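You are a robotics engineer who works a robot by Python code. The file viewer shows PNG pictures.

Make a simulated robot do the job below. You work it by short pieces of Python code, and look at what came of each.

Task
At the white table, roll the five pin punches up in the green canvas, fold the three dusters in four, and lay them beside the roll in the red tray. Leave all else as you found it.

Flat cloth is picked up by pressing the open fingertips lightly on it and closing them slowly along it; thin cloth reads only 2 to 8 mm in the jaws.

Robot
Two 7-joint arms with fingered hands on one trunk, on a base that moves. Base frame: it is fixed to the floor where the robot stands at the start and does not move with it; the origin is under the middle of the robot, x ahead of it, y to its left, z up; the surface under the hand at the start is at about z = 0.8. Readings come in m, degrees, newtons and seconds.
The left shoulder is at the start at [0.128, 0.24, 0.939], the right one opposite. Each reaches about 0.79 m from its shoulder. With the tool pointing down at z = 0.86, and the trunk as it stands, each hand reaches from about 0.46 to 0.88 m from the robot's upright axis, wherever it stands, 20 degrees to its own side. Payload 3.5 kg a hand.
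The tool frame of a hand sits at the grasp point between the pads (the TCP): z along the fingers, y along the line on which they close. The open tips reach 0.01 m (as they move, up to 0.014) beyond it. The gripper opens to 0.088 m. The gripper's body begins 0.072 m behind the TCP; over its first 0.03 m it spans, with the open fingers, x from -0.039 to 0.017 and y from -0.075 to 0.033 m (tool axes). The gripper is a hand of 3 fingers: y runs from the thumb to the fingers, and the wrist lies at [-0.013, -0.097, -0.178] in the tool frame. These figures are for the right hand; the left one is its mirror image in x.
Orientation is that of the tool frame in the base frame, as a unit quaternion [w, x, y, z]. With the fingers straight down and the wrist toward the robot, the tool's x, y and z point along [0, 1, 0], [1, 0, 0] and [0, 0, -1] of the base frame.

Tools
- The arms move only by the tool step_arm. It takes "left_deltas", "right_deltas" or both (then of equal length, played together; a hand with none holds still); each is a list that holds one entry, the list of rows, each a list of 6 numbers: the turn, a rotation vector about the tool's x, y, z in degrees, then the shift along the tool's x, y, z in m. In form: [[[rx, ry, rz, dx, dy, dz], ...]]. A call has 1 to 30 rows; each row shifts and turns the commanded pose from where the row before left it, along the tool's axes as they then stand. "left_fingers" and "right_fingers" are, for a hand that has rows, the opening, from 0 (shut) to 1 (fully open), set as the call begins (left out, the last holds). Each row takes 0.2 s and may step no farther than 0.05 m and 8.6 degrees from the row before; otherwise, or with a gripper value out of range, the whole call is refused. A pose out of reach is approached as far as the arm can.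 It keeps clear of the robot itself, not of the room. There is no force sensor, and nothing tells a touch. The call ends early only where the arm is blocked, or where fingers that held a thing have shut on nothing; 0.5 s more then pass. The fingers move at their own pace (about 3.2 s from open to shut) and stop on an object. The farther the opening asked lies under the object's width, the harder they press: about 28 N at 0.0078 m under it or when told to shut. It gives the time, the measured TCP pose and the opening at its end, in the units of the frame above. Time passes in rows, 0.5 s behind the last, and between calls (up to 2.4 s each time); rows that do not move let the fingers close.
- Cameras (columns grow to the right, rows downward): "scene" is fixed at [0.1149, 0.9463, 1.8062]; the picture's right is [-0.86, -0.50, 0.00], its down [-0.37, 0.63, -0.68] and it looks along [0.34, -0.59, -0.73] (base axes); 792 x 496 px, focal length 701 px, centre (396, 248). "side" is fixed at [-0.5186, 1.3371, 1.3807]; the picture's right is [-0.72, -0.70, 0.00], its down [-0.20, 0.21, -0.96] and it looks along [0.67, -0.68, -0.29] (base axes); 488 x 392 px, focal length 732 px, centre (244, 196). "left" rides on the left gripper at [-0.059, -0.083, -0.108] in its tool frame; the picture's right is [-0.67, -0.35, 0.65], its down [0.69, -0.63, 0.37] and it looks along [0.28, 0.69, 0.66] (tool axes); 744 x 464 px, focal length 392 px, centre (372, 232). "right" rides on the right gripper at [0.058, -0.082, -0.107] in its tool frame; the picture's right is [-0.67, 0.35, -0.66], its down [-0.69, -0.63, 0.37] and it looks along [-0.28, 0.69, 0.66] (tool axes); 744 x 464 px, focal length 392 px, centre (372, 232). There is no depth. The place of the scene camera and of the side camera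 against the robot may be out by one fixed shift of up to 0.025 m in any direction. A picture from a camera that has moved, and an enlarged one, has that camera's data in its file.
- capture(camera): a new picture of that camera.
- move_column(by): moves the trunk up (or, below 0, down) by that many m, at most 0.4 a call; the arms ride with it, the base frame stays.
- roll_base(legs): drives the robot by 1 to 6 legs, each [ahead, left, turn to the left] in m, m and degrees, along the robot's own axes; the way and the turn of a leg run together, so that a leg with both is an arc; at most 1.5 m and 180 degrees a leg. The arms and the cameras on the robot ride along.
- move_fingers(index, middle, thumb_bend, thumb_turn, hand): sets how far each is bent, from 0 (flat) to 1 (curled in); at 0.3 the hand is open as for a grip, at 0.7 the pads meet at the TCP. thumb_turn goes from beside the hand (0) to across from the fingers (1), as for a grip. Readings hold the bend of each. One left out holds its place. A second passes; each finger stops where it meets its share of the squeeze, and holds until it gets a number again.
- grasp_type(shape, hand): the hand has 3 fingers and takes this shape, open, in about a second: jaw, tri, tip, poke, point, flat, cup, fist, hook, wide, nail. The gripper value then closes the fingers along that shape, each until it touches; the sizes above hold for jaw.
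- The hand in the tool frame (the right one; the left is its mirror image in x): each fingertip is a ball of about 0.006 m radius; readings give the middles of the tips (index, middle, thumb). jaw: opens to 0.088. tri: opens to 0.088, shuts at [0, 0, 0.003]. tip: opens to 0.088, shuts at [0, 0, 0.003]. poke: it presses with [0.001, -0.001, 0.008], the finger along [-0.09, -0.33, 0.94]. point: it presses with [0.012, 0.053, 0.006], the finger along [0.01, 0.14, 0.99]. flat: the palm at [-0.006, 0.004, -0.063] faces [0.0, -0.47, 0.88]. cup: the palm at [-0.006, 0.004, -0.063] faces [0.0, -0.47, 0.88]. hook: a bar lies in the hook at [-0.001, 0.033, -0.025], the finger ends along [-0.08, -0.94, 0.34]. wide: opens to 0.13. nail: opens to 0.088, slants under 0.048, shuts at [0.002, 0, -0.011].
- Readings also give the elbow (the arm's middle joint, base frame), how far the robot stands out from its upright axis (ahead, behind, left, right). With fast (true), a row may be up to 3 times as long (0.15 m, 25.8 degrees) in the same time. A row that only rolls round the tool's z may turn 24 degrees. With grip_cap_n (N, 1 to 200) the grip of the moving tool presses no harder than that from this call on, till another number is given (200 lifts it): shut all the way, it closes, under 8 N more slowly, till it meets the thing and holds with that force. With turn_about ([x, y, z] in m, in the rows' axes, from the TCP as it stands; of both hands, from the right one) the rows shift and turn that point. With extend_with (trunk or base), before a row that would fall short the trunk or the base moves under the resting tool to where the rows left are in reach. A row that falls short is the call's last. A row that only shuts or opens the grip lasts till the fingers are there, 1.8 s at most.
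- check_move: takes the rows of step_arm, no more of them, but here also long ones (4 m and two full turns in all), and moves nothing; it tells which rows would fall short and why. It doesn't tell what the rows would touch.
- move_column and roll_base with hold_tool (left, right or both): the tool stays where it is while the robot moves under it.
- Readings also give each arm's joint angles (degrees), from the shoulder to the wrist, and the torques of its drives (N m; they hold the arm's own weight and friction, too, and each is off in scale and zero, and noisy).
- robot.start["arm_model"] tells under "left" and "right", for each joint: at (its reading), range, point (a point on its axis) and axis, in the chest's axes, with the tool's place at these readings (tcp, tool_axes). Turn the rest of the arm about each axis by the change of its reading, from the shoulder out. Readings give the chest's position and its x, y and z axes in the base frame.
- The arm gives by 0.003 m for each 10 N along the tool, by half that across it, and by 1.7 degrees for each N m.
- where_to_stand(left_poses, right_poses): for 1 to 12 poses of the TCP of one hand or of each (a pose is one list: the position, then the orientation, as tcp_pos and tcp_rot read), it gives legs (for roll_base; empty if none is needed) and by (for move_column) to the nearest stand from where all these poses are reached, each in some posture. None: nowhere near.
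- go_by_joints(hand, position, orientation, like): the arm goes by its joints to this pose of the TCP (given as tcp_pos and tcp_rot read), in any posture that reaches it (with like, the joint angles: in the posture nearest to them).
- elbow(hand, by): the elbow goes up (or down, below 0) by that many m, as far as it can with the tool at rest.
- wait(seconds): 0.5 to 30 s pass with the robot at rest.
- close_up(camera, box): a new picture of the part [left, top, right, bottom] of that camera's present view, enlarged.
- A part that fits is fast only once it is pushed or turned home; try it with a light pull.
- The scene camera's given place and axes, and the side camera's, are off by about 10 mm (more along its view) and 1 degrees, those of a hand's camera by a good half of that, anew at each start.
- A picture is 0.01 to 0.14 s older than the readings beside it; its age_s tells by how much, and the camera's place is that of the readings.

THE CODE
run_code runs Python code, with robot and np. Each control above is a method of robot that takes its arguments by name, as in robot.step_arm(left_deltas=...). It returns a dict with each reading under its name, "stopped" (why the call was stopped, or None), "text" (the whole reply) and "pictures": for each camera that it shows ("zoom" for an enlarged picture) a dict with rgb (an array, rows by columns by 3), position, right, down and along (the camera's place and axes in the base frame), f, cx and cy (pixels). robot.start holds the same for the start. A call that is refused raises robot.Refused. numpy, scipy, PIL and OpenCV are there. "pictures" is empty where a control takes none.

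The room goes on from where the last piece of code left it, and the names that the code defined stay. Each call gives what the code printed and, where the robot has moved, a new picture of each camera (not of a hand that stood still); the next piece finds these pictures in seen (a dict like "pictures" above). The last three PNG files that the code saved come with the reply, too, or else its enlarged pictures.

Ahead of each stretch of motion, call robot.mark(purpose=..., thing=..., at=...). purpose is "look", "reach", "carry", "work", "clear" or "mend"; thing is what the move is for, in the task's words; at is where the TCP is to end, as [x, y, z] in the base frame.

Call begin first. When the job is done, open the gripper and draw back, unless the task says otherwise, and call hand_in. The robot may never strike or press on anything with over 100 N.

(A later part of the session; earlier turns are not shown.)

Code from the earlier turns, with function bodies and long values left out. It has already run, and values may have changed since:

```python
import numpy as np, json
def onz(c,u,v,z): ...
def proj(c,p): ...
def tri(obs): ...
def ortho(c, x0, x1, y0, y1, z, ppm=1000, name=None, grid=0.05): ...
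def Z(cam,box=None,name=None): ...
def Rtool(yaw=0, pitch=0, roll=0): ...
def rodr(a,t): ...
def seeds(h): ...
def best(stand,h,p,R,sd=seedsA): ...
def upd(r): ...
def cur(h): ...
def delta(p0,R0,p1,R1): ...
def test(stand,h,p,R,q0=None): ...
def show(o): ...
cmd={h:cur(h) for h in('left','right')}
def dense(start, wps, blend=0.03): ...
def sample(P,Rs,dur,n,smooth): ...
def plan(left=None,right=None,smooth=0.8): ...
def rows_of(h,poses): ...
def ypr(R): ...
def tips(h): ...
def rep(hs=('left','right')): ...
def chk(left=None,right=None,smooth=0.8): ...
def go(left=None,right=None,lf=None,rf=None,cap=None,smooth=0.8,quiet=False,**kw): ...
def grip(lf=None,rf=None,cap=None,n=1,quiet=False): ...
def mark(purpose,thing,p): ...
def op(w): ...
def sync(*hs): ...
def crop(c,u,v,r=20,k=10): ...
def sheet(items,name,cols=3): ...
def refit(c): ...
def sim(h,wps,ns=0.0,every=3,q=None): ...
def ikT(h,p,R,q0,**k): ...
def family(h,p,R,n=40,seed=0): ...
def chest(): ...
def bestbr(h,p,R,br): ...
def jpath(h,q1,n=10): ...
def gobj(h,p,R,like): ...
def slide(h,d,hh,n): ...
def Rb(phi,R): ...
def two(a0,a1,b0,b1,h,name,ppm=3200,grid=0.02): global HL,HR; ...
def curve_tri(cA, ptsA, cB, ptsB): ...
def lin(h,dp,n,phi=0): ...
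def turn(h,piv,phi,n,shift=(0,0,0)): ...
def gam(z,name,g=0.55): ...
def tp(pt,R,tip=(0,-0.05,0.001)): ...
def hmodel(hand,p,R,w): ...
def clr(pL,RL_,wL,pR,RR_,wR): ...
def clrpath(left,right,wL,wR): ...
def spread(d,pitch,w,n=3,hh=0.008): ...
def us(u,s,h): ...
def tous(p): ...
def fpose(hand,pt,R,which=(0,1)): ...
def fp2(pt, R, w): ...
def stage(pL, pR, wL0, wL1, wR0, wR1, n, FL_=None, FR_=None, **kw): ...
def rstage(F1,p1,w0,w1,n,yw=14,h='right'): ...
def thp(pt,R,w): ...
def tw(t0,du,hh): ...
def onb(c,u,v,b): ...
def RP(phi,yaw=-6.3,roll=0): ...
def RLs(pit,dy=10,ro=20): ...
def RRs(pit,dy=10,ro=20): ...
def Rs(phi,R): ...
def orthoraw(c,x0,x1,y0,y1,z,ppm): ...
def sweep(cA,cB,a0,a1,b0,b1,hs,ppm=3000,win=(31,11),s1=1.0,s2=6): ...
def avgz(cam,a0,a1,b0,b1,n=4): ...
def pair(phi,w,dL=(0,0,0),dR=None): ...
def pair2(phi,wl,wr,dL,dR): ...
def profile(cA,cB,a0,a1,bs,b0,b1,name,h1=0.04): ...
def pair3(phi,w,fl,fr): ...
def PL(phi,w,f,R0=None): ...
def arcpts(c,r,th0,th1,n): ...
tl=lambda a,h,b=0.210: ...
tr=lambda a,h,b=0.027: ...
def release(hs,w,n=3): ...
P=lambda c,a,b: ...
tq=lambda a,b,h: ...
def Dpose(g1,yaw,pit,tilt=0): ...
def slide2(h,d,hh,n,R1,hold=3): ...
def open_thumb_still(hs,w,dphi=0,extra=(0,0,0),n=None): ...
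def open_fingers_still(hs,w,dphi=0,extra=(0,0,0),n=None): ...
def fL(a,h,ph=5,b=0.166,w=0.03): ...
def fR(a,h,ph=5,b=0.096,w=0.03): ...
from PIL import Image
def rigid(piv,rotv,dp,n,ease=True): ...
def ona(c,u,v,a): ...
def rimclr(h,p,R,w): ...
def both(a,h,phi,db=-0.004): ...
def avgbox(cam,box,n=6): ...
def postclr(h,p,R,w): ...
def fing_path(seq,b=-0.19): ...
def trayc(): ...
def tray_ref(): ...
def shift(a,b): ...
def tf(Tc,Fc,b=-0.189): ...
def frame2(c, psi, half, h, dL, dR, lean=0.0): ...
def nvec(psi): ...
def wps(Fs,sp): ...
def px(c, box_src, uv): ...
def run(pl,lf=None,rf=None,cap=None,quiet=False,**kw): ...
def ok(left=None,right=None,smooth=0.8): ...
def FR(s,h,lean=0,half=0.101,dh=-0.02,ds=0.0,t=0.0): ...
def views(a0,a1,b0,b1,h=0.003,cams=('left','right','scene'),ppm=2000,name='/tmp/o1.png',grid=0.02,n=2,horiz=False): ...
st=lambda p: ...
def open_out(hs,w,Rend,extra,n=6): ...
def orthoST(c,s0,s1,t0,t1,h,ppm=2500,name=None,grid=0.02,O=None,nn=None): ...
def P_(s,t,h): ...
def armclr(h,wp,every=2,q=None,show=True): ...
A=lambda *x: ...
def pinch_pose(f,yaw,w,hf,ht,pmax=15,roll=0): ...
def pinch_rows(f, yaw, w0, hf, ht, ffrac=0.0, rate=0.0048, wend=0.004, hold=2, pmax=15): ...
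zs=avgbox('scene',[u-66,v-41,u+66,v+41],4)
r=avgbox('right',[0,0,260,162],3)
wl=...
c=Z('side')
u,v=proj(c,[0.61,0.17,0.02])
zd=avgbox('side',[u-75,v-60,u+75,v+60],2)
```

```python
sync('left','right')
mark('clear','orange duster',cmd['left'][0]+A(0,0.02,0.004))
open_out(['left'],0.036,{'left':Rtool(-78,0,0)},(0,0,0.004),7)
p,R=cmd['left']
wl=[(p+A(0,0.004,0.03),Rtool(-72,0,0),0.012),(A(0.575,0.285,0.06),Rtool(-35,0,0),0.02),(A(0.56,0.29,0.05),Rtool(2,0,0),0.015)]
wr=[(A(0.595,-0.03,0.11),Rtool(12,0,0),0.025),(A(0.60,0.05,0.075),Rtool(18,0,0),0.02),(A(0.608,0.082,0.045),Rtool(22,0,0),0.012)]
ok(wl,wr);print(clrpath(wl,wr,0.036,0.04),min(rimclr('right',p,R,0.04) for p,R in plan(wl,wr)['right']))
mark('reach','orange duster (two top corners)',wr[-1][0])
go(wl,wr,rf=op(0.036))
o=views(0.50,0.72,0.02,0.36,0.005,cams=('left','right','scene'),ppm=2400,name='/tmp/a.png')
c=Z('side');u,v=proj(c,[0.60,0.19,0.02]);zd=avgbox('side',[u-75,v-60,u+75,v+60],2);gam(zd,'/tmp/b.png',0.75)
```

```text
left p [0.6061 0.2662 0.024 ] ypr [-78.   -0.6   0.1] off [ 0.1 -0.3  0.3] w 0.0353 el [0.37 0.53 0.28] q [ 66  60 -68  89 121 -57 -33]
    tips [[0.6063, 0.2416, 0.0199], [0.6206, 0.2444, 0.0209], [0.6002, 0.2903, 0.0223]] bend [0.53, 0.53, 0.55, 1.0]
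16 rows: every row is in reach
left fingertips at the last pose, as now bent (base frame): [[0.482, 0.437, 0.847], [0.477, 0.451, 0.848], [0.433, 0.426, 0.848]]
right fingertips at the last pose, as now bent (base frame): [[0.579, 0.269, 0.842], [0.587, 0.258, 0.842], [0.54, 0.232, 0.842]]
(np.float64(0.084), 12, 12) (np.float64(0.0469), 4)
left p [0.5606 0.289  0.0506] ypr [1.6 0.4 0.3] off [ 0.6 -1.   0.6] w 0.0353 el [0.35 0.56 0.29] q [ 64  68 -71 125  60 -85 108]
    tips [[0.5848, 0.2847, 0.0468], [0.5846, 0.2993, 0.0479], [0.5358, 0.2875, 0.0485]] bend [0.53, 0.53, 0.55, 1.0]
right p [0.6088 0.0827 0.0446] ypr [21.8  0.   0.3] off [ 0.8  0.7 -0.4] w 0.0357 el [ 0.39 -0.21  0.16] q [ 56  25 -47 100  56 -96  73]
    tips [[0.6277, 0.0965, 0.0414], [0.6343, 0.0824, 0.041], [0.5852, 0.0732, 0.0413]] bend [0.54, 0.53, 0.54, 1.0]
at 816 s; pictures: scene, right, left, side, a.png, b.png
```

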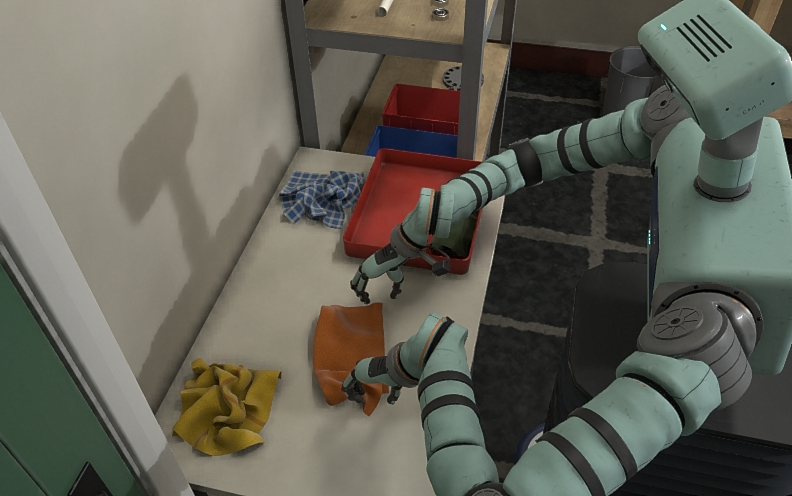

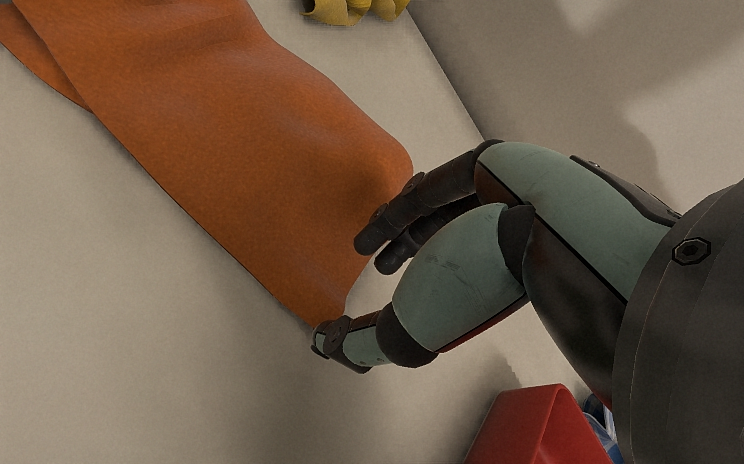

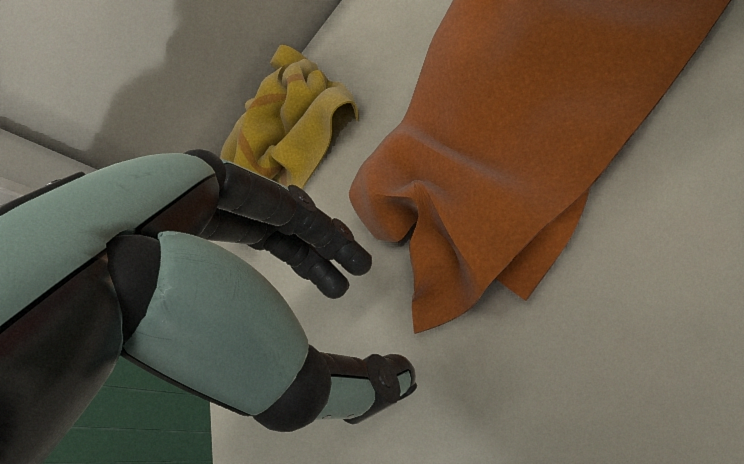

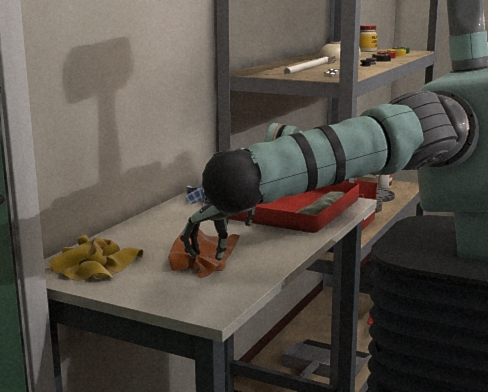

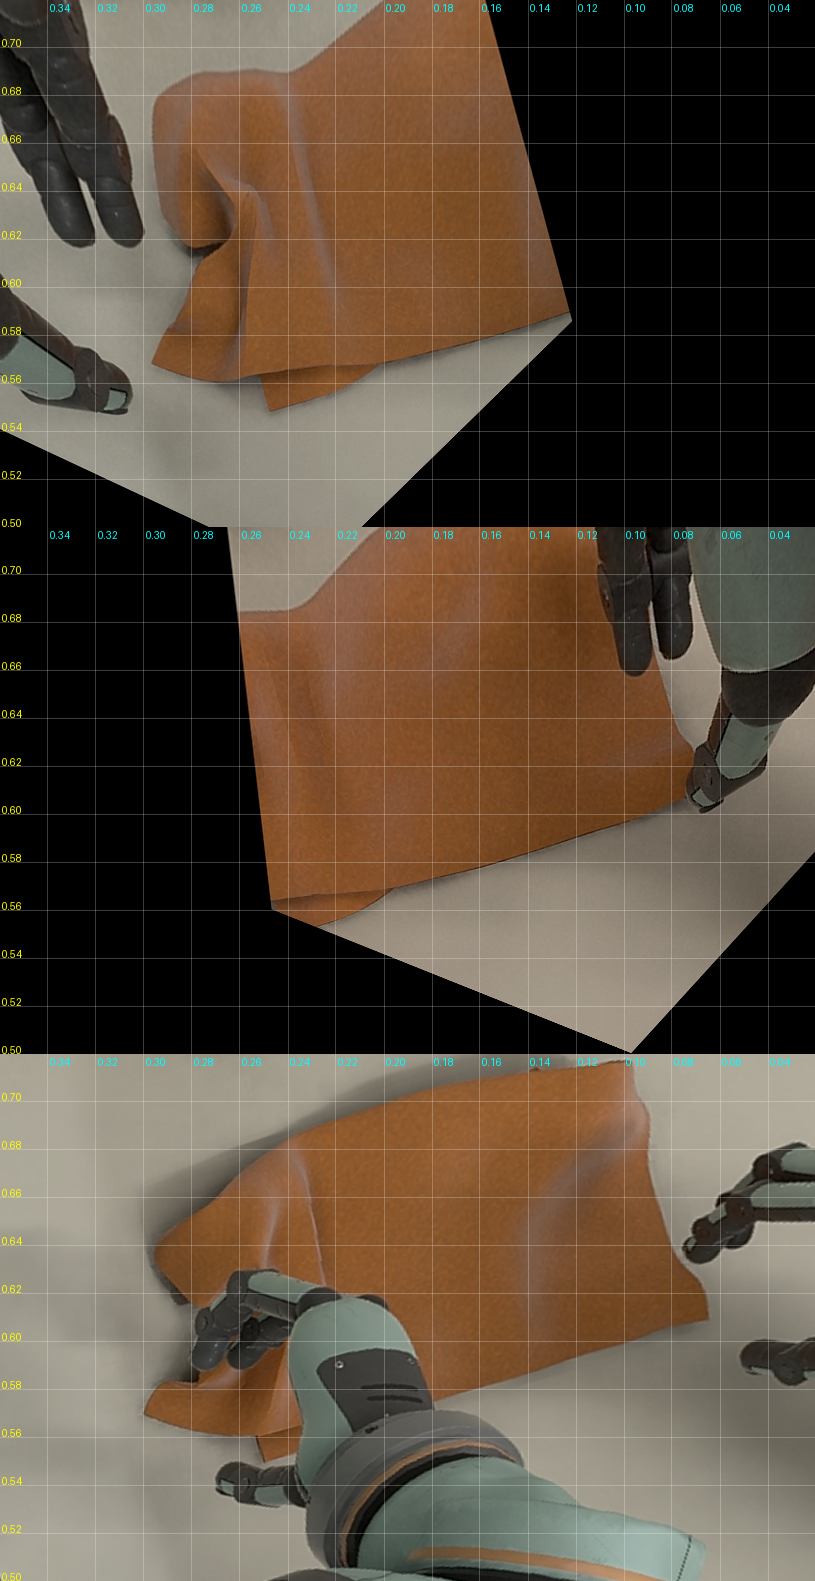

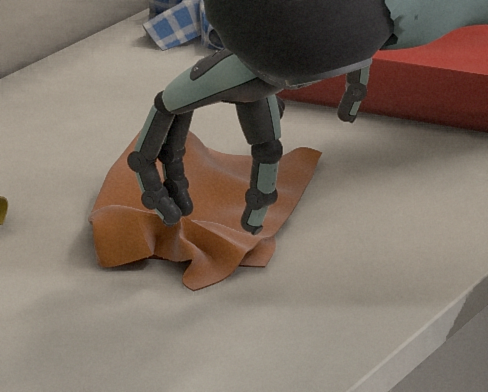

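```python
l=avgbox('left',[340,170,600,350],3);gam(l,'/tmp/a.png',0.7)
c=Z('side');u,v=proj(c,[0.59,0.27,0.01]);zd=avgbox('side',[u-41,v-33,u+41,v+33],6);gam(zd,'/tmp/b.png',0.65)
r=avgbox('right',[200,200,420,380],3);gam(r,'/tmp/c.png',0.7)
```

```text
at 816 s; pictures: a.png, b.png, c.png
```

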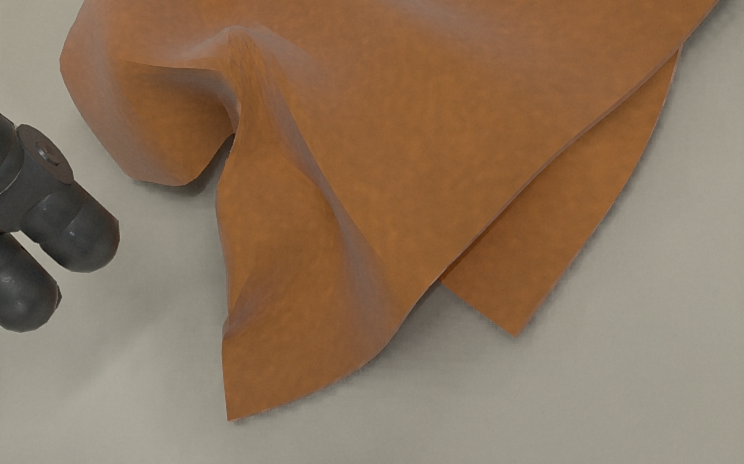

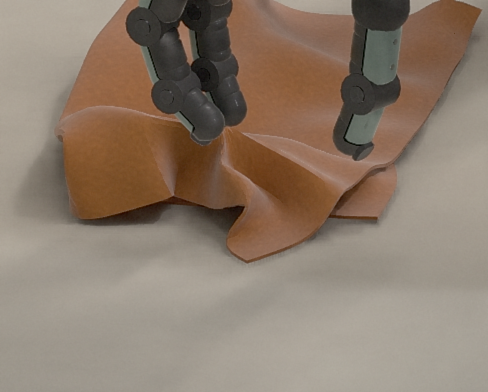

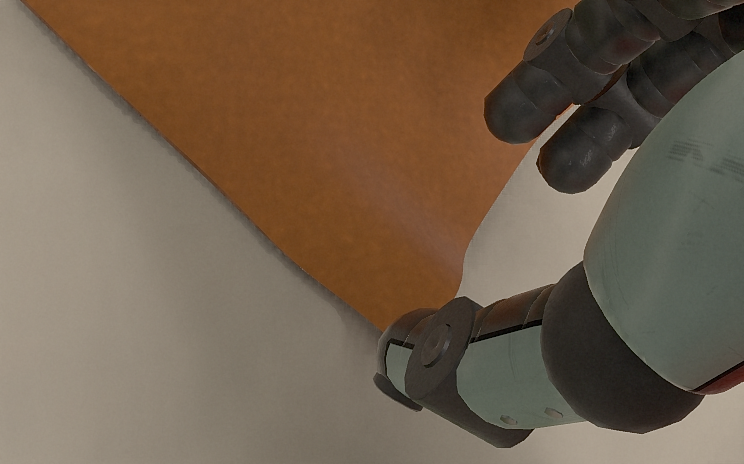

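```python
for nm,o in (('A',[(l,228,420),(zd,247,261)]),('C',[(l,516,337),(zd,378,217)]),('edge bend',[(l,378,358),(zd,320,228)]),('peak',[(l,235,28),(zd,228,131)]),('side kink',[(l,222,335),(zd,229,238)])):
    p,res=tri(o);print(nm,np.round(p,4),res)
for uv in ((300,395),(378,358),(410,315),(440,280)):
    print(uv,[np.round(onz(l,*uv,hh),3) for hh in (0.002,0.01)])
for uv in ((380,330),(320,285),(250,225),(160,135)):
    print('R edge',np.round(onz(r,*uv,0.002),4))
for uv in ((456,298),(463,260),(490,205),(530,150)):
    print('R side',np.round(onz(r,*uv,0.002),4),np.round(onz(r,*uv,0.008),4))
```

```text
A [0.5714 0.2988 0.0015] [0.0002 0.0002]
C [0.5504 0.2483 0.0021] [0.0005 0.0005]
edge bend [0.5614 0.268  0.0034] [0.0005 0.0005]
peak [0.6118 0.2489 0.026 ] [0.0041 0.0041]
side kink [0.5837 0.2904 0.0044] [0.0002 0.0002]
(300, 395) [array([0.565, 0.284, 0.002]), array([0.561, 0.281, 0.01 ])]
(378, 358) [array([0.562, 0.268, 0.002]), array([0.557, 0.266, 0.01 ])]
(410, 315) [array([0.564, 0.26 , 0.002]), array([0.56 , 0.258, 0.01 ])]
(440, 280) [array([0.565, 0.252, 0.002]), array([0.561, 0.251, 0.01 ])]
R edge [0.6093 0.0742 0.002 ]
R edge [0.6031 0.0874 0.002 ]
R edge [0.597  0.1032 0.002 ]
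R edge [0.5908 0.1243 0.002 ]
R side [0.6285 0.07   0.002 ] [0.6237 0.0711 0.008 ]
R side [0.635  0.0752 0.002 ] [0.63   0.0762 0.008 ]
R side [0.6492 0.0812 0.002 ] [0.6437 0.082  0.008 ]
R side [0.6686 0.0862 0.002 ] [0.6623 0.0868 0.008 ]
at 816 s; pictures: none, as the robot has not moved
```

```python
sync('left','right')
RL=Rtool(0,-0.7,0);RR=Rtool(22,-0.7,0)
pL=A(0.593-0.0235,0.2705,0.0088);pR=np.r_[A(0.631,0.0935)-0.0235*nvec(22)[:2],0.0088]
print(pL,pR)
mark('reach','orange duster (two top corners)',pR)
go(left=[(pL+A(0,0,0.022),RL,0.01),(pL+A(0,0,0.006),RL,0.007),(pL,RL,0.004)],right=[(pR+A(0,0,0.022),RR,0.01),(pR+A(0,0,0.006),RR,0.007),(pR,RR,0.004)])
run({'left':slide2('left',0.0145,0.0088,6,RL),'right':slide2('right',0.0145,0.0088,6,RR)},lf=0,rf=0,cap=7)
mark('work','orange duster (lift by two corners)',cmd['right'][0]+A(0,0,0.035))
try: go(left=[(cmd['left'][0]+A(0,0,0.035),RL,0.007)],right=[(cmd['right'][0]+A(0,0,0.035),RR,0.007)])
except RuntimeError as e: print(e)
c=Z('side');u,v=proj(c,[0.60,0.19,0.03]);zd=avgbox('side',[u-65,v-52,u+65,v+52],2);gam(zd,'/tmp/b.png',0.75)
```

```text
[0.5695 0.2705 0.0088] [0.6092 0.0847 0.0088]
left p [0.5694 0.2711 0.0114] ypr [ 0.3 -0.3  0. ] off [-0.1  0.6  2.6] w 0.0361 el [0.36 0.54 0.27] q [ 63  62 -74 119  54 -82 107]
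    tips [[0.594, 0.267, 0.0086], [0.5937, 0.2808, 0.0084], [0.5446, 0.2702, 0.0096]] bend [0.53, 0.53, 0.53, 1.0]
right p [0.6092 0.0849 0.01  ] ypr [21.7 -0.5 -0.3] off [-0.   0.2  1.2] w 0.0357 el [ 0.38 -0.21  0.14] q [ 54  23 -49  96  52 -91  70]
    tips [[0.6281, 0.0986, 0.0066], [0.6347, 0.0845, 0.0062], [0.5856, 0.0754, 0.0069]] bend [0.54, 0.54, 0.54, 1.0]
left p [0.5831 0.2702 0.0114] ypr [ 0.3 -0.6  0.1] off [-0.9 -0.3  2.6] w 0.0 el [0.36 0.53 0.27] q [ 64  60 -74 116  56 -80 105]
    tips [[0.5843, 0.2652, 0.0084], [0.5836, 0.2801, 0.0065], [0.5772, 0.2706, 0.0069]] bend [0.71, 0.71, 0.7, 1.0]
right p [0.6223 0.0903 0.0111] ypr [21.8 -0.5 -0.3] off [-0.4  0.1  2.3] w 0.0 el [ 0.39 -0.2   0.15] q [ 56  22 -49  92  52 -89  68]
    tips [[0.6236, 0.0979, 0.0071], [0.6293, 0.0831, 0.0062], [0.615, 0.0865, 0.0061]] bend [0.67, 0.7, 0.7, 1.0]
left p [0.5839 0.2711 0.0433] ypr [ 0.3 -0.6  0.1] off [-0.1  0.6 -0.5] w 0.0 el [0.37 0.54 0.28] q [ 67  63 -72 119  61 -83 105]
    tips [[0.5853, 0.2649, 0.0407], [0.5838, 0.2805, 0.0381], [0.5784, 0.2698, 0.0403]] bend [0.71, 0.71, 0.7, 1.0]
right p [0.622  0.0897 0.0437] ypr [22.2 -0.6 -0.3] off [-0.6 -0.4 -0.1] w 0.0 el [ 0.4  -0.2   0.16] q [ 58  23 -47  95  57 -95  70]
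    tips [[0.6234, 0.0955, 0.0398], [0.6291, 0.0826, 0.0388], [0.6167, 0.0864, 0.0392]] bend [0.67, 0.7, 0.7, 1.0]
at 823 s; pictures: scene, right, left, side, b.png
```

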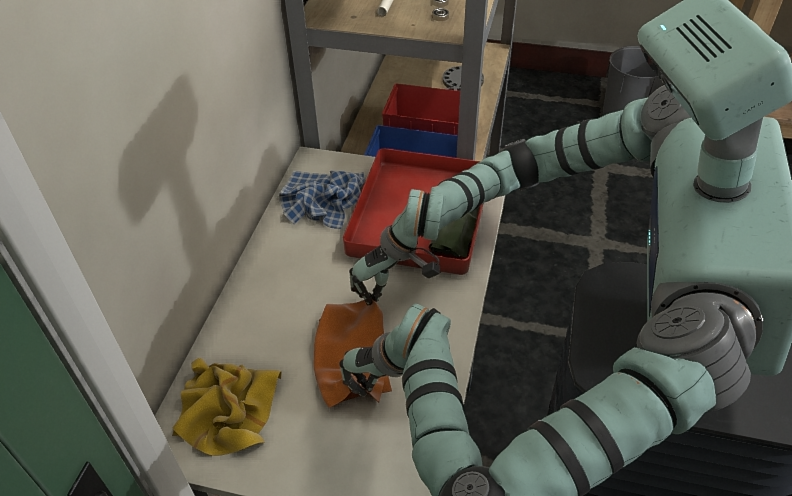

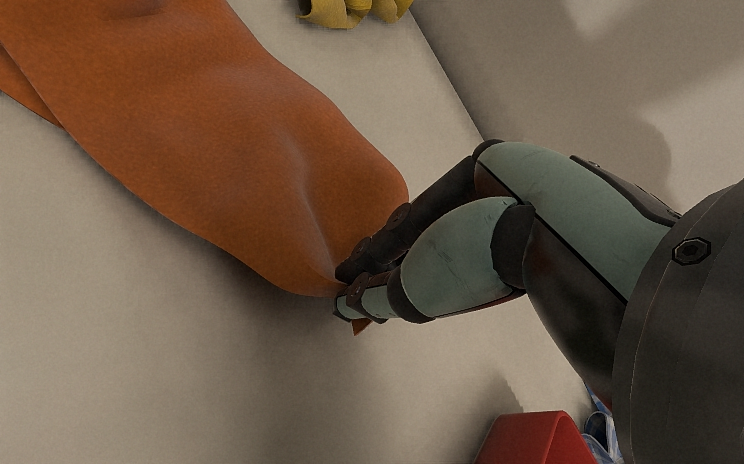

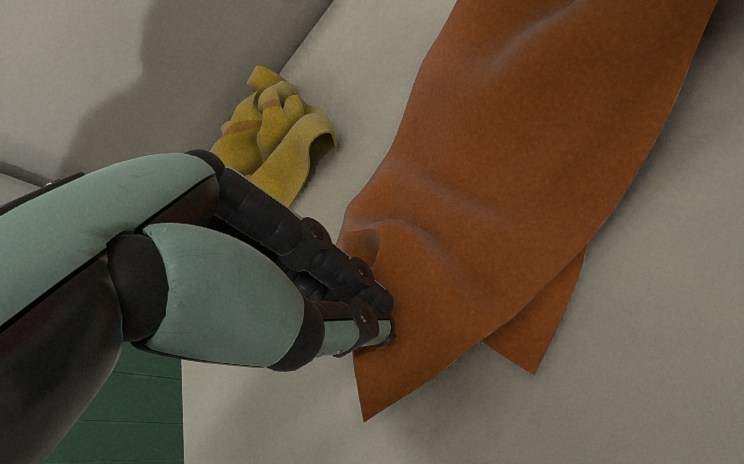

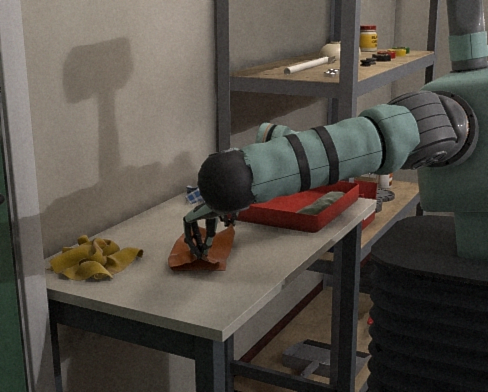

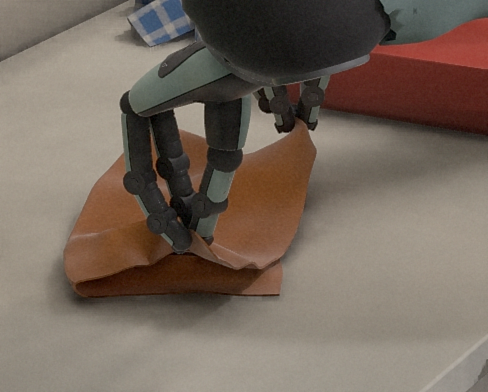

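```python
l=avgbox('left',[300,250,560,450],3);gam(l,'/tmp/a.png',0.7)
c=Z('side');u,v=proj(c,[0.585,0.27,0.03]);zd=avgbox('side',[u-41,v-33,u+41,v+33],6);gam(zd,'/tmp/b.png',0.65)
r=avgbox('right',[250,220,430,360],3);gam(r,'/tmp/c.png',0.7)
```

```text
at 823 s; pictures: a.png, b.png, c.png
```

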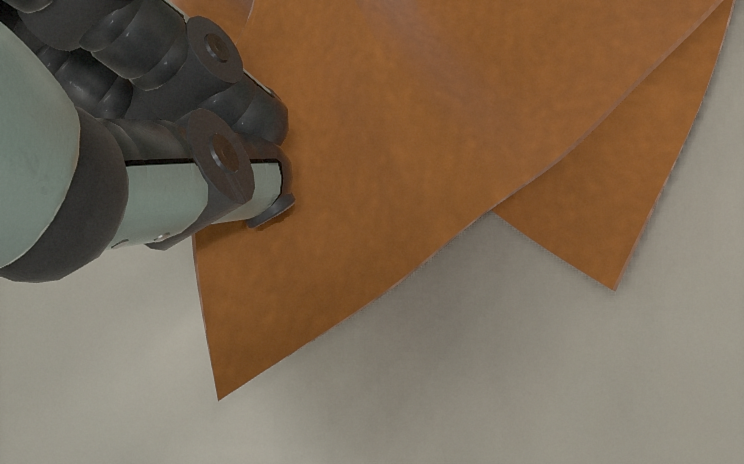

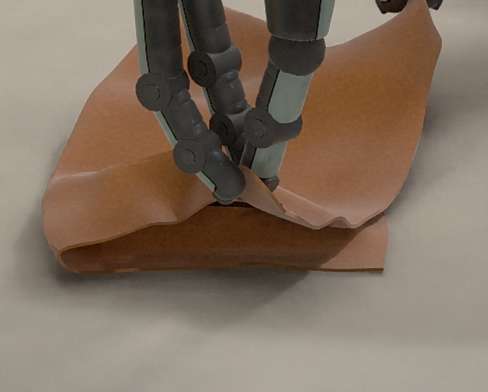

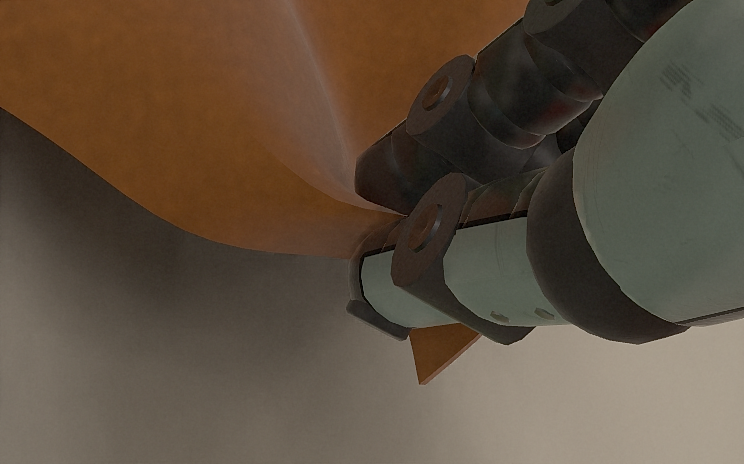

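```python
sync('left','right')
PSI=0;n_=np.array([1.,0]);e_=np.array([0,1.]);E0=np.array([0.57,0.135]);dL,dR=-6,12
Fs=[FR(0.045,0.11,0,0.095,-0.012,-0.025,0.028),FR(0.045,0.19,0,0.099,-0.024,-0.01,0.012),FR(0.015,0.262,0,0.102,-0.028,0,0)]
wl,wr=wps(Fs,[0.016,0.018,0.016])
ok(wl,wr);print(clrpath(wl,wr,0,0))
mark('work','orange duster (hang it open)',Fs[-1]['right'][0])
go(wl,wr)
c=Z('side');u,v=proj(c,[0.585,0.135,0.13]);zd=avgbox('side',[u-105,v-84,u+105,v+84],2);gam(zd,'/tmp/b.png',0.75)
```

```text
16 rows: every row is in reach
left fingertips at the last pose, as now bent (base frame): [[0.498, 0.384, 1.031], [0.494, 0.399, 1.029], [0.491, 0.388, 1.031]]
right fingertips at the last pose, as now bent (base frame): [[0.554, 0.201, 1.058], [0.561, 0.189, 1.058], [0.548, 0.191, 1.058]]
(np.float64(0.057), 12, 12)
left p [0.5849 0.2362 0.2339] ypr [-6.  -0.9 -0. ] off [-0.1 -0.8 -0.1] w 0.0 el [0.38 0.52 0.4 ] q [ 92  68 -65 120  96 -94  98]
    tips [[0.5856, 0.2299, 0.2313], [0.5854, 0.2452, 0.23], [0.5793, 0.2356, 0.2309]] bend [0.71, 0.71, 0.7, 1.0]
right p [0.5855 0.0322 0.2619] ypr [11.7 -1.   0.2] off [ 0.5 -0.8 -0.1] w 0.0 el [ 0.44 -0.24  0.29] q [  78   36  -36  112  103 -137  109]
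    tips [[0.5879, 0.0376, 0.2581], [0.5911, 0.024, 0.2569], [0.5797, 0.03, 0.2574]] bend [0.67, 0.7, 0.7, 1.0]
at 828 s; pictures: scene, right, left, side, b.png
```

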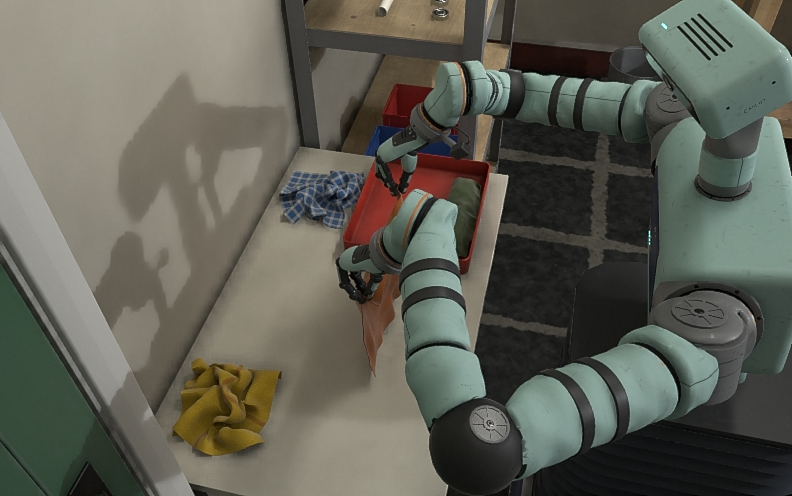

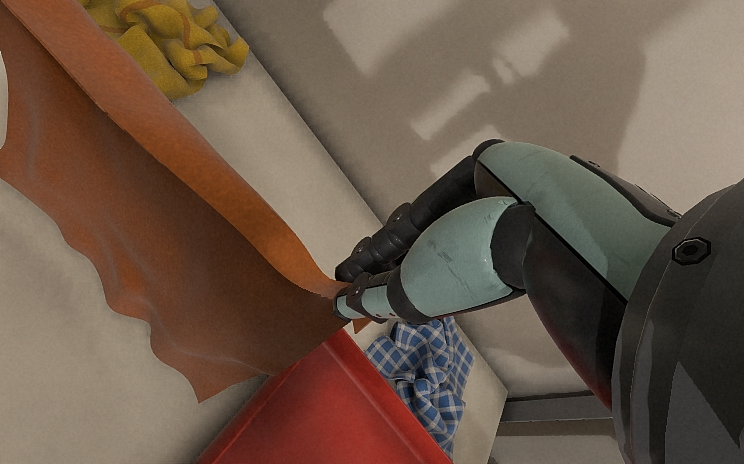

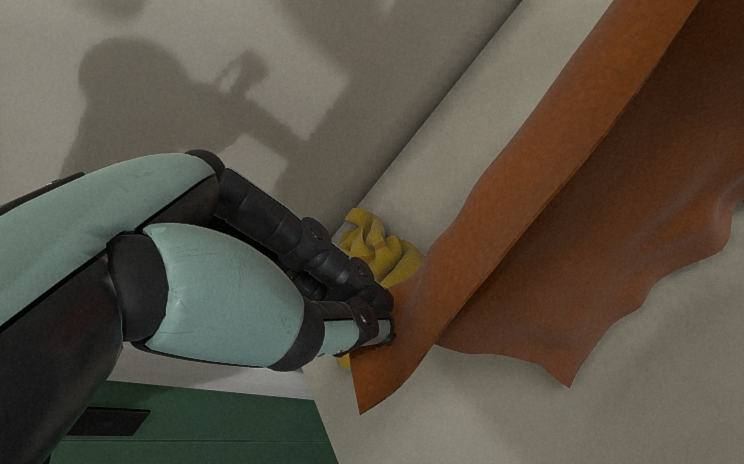

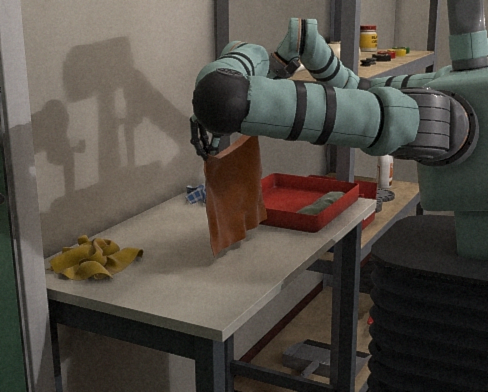

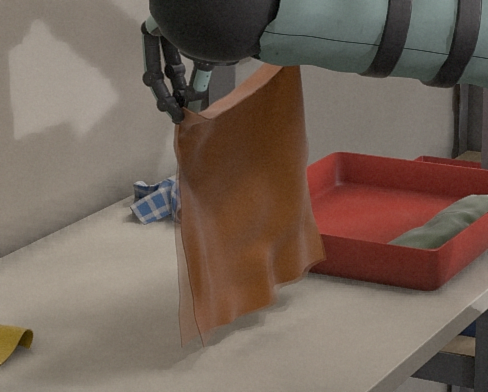

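```python
l=Z('left');r=Z('right')
c=Z('side');u,v=proj(c,[0.585,0.135,0.05]);zd=avgbox('side',[u-65,v-52,u+65,v+52],2);gam(zd,'/tmp/b.png',0.75)
Image.fromarray(np.vstack([l['rgb'],r['rgb']])).save('/tmp/a.png')
```

```text
at 829 s; pictures: b.png, a.png
```

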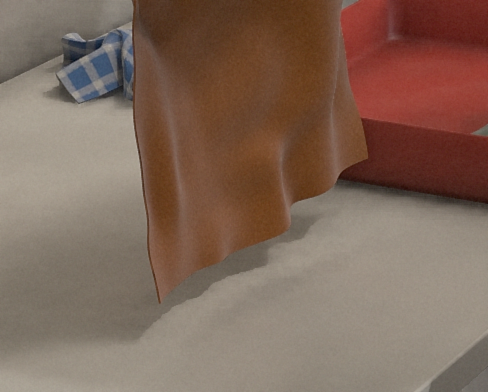

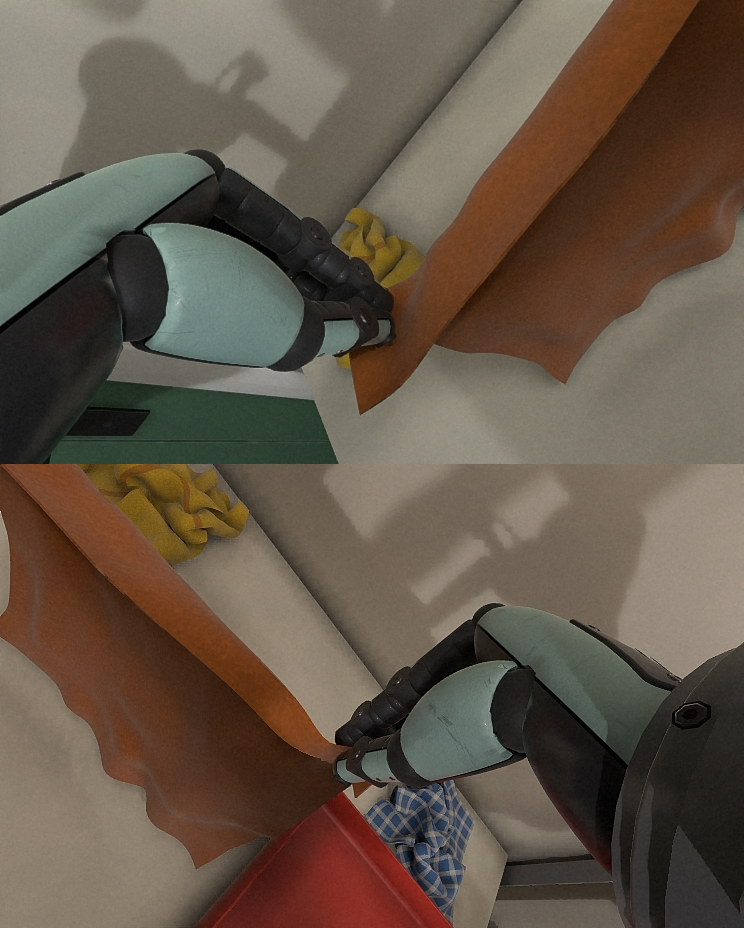

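```python
BL,res=tri([(l,566,383),(zd,160,303)]);print(BL,res)
BR,res=tri([(r,196,406),(zd,368,158)]);print(BR,res)
print(np.linalg.norm(BL-BR),np.linalg.norm(BL-cur('left')[0]),np.linalg.norm(BR-cur('right')[0]))
```

```text
[0.5801 0.2356 0.0202] [0.0007 0.0007]
[ 0.5724 -0.0006  0.0326] [0.0002 0.0002]
0.236668625714471 0.2137643250153112 0.23197273365171303
at 829 s; pictures: none, as the robot has not moved
```

```python
E0=np.array([0.56,0.135])
Fs=[FR(0.012,0.246,0,0.102,-0.02),FR(0.022,0.230,0,0.102,-0.018),FR(0.048,0.217,0,0.102,-0.018),FR(0.08,0.19,0,0.102,-0.018),FR(0.118,0.152,0,0.102,-0.018),FR(0.146,0.120,0,0.102,-0.018)]
wl,wr=wps(Fs,[0.008,0.008,0.010,0.013,0.013,0.012])
ok(wl,wr)
mark('work','orange duster (first fold)',Fs[-1]['right'][0])
go(wl,wr)
l=Z('left');r=Z('right')
c=Z('side');u,v=proj(c,[0.64,0.135,0.04]);zd=avgbox('side',[u-75,v-60,u+75,v+60],2);gam(zd,'/tmp/b.png',0.75)
zs=avgz('scene',0.50,0.74,-0.03,0.30,2);ortho(dict(zs,rgb=np.clip(zs['rgb'],0,255).astype('u1')),0.50,0.76,-0.04,0.30,0.002,2400,'/tmp/a.png',0.02);
```

```text
21 rows: every row is in reach
left fingertips at the last pose, as now bent (base frame): [[0.613, 0.418, 0.898], [0.61, 0.433, 0.897], [0.607, 0.422, 0.898]]
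right fingertips at the last pose, as now bent (base frame): [[0.67, 0.235, 0.916], [0.677, 0.223, 0.916], [0.664, 0.225, 0.916]]
left p [0.7053 0.2365 0.1014] ypr [-6.1 -1.1  0. ] off [-0.7 -0.5 -0.6] w 0.0 el [0.42 0.47 0.31] q [ 79  51 -68  89  75 -75  77]
    tips [[0.706, 0.2302, 0.0988], [0.7058, 0.2455, 0.0975], [0.6996, 0.2359, 0.0984]] bend [0.71, 0.71, 0.7, 1.0]
right p [0.7065 0.0328 0.1195] ypr [11.8 -0.8  0.2] off [ 0.5 -0.2 -0.5] w 0.0 el [ 0.43 -0.2   0.21] q [  66   24  -35   82   63 -101   67]
    tips [[0.7089, 0.0382, 0.1157], [0.7121, 0.0246, 0.1145], [0.7007, 0.0306, 0.115]] bend [0.67, 0.7, 0.7, 1.0]
at 834 s; pictures: scene, right, left, side, b.png, a.png
```

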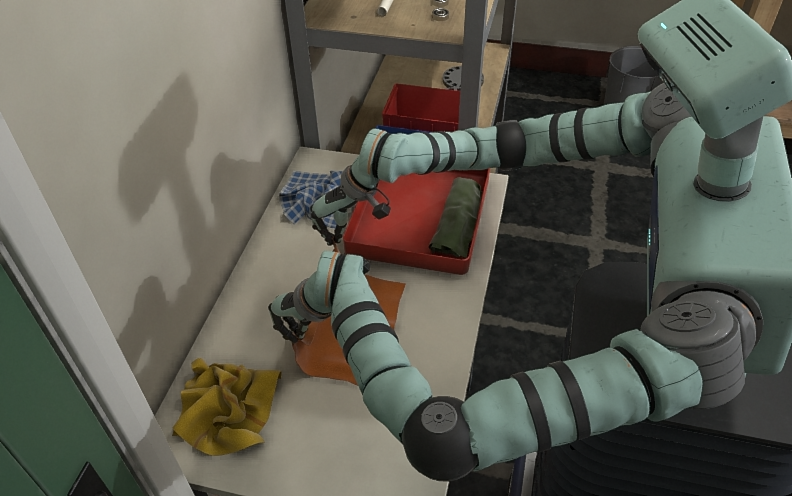

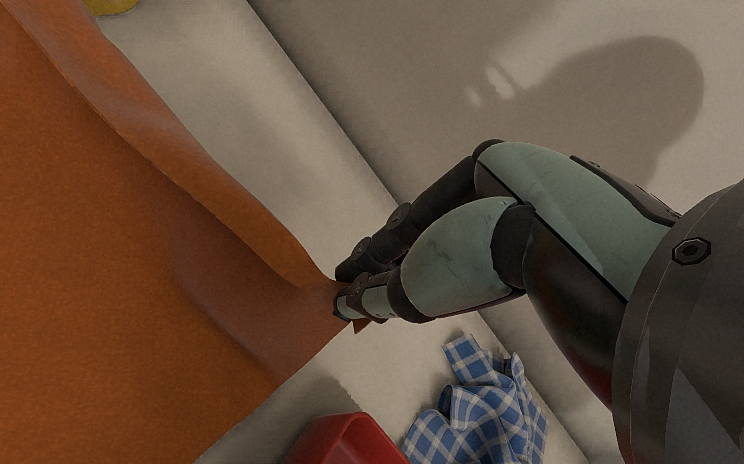

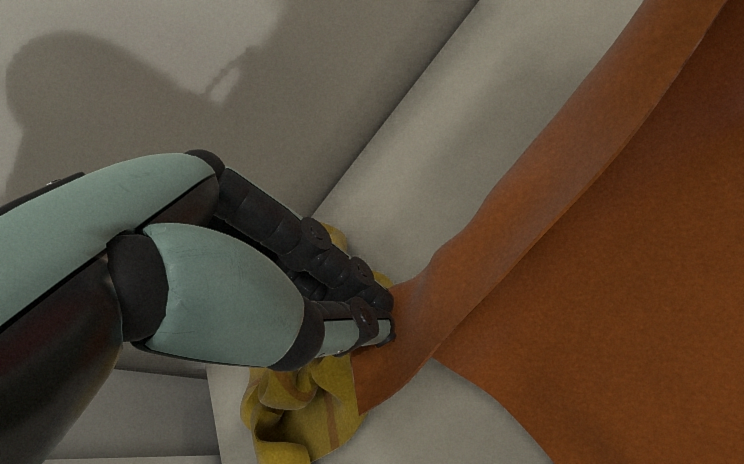

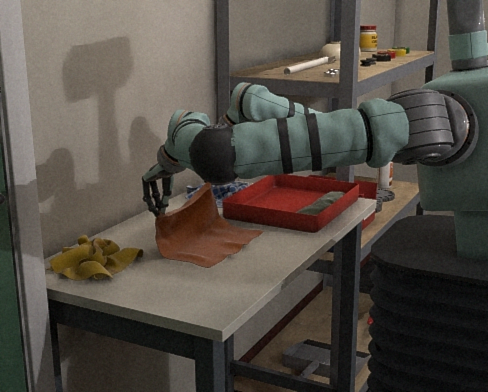

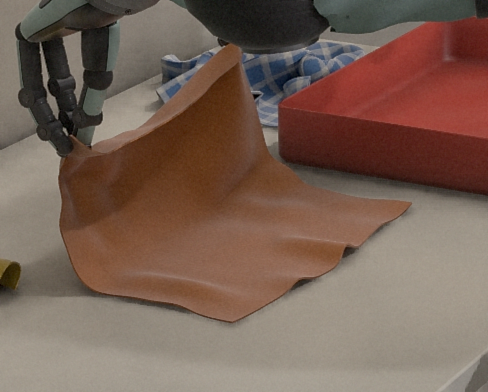

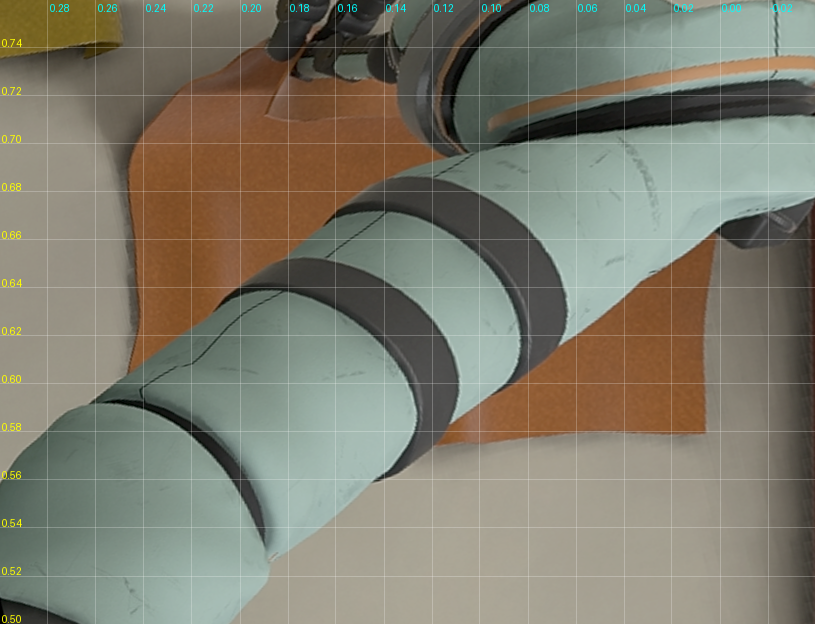

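```python
print('BL',onz(zd,233,321,0.002),'BR',onz(zd,411,204,0.003))
def F2(ar,hr,al,hl,lean,t=0.0,half=0.102): return FR(ar-E0[0],hr,lean,half,hl-hr,al-ar,t)
Fs=[F2(0.665,0.110,0.670,0.093,-3),F2(0.629,0.090,0.639,0.077,-7,-0.001),F2(0.603,0.060,0.616,0.052,-10,-0.002),F2(0.592,0.032,0.606,0.030,-12,-0.002)]
wl,wr=wps(Fs,[0.014,0.014,0.012,0.009])
ok(wl,wr);print(rimclr('right',*Fs[-1]['right'],0.0))
mark('work','orange duster (first fold)',Fs[-1]['right'][0])
go(wl,wr)
l=Z('left');r=Z('right');zs=avgz('scene',0.52,0.74,-0.03,0.30,2)
ims=[np.array(ortho(dict(c,rgb=np.clip(c['rgb'],0,255).astype('u1')),0.54,0.73,-0.03,0.29,0.004,2700,None,0.02)) for c in (zs,l,r)]
Image.fromarray(np.vstack(ims)).save('/tmp/a.png')
```

```text
BL [0.5843 0.2464 0.002 ] BR [0.581  0.0064 0.003 ]
15 rows: every row is in reach
left fingertips at the last pose, as now bent (base frame): [[0.518, 0.389, 0.827], [0.515, 0.403, 0.826], [0.511, 0.393, 0.826]]
right fingertips at the last pose, as now bent (base frame): [[0.562, 0.202, 0.829], [0.568, 0.19, 0.829], [0.556, 0.192, 0.827]]
(np.float64(0.0524), 2)
left p [0.6047 0.2351 0.0296] ypr [-6.1 10.7  1.3] off [-1.3  0.1 -0.4] w 0.0 el [0.37 0.52 0.25] q [ 62  56 -72 116  42 -80 104]
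    tips [[0.6059, 0.2288, 0.0272], [0.606, 0.2441, 0.0259], [0.5998, 0.2345, 0.0255]] bend [0.71, 0.71, 0.7, 1.0]
right p [0.5918 0.0309 0.0318] ypr [12.  10.7 -2.3] off [-0.2 -0.1 -0.2] w 0.0 el [ 0.34 -0.25  0.12] q [ 42  28 -46 112  36 -97  81]
    tips [[0.595, 0.0363, 0.0285], [0.5983, 0.0227, 0.0281], [0.587, 0.0287, 0.0262]] bend [0.67, 0.7, 0.7, 1.0]
at 837 s; pictures: scene, right, left, side, a.png
```

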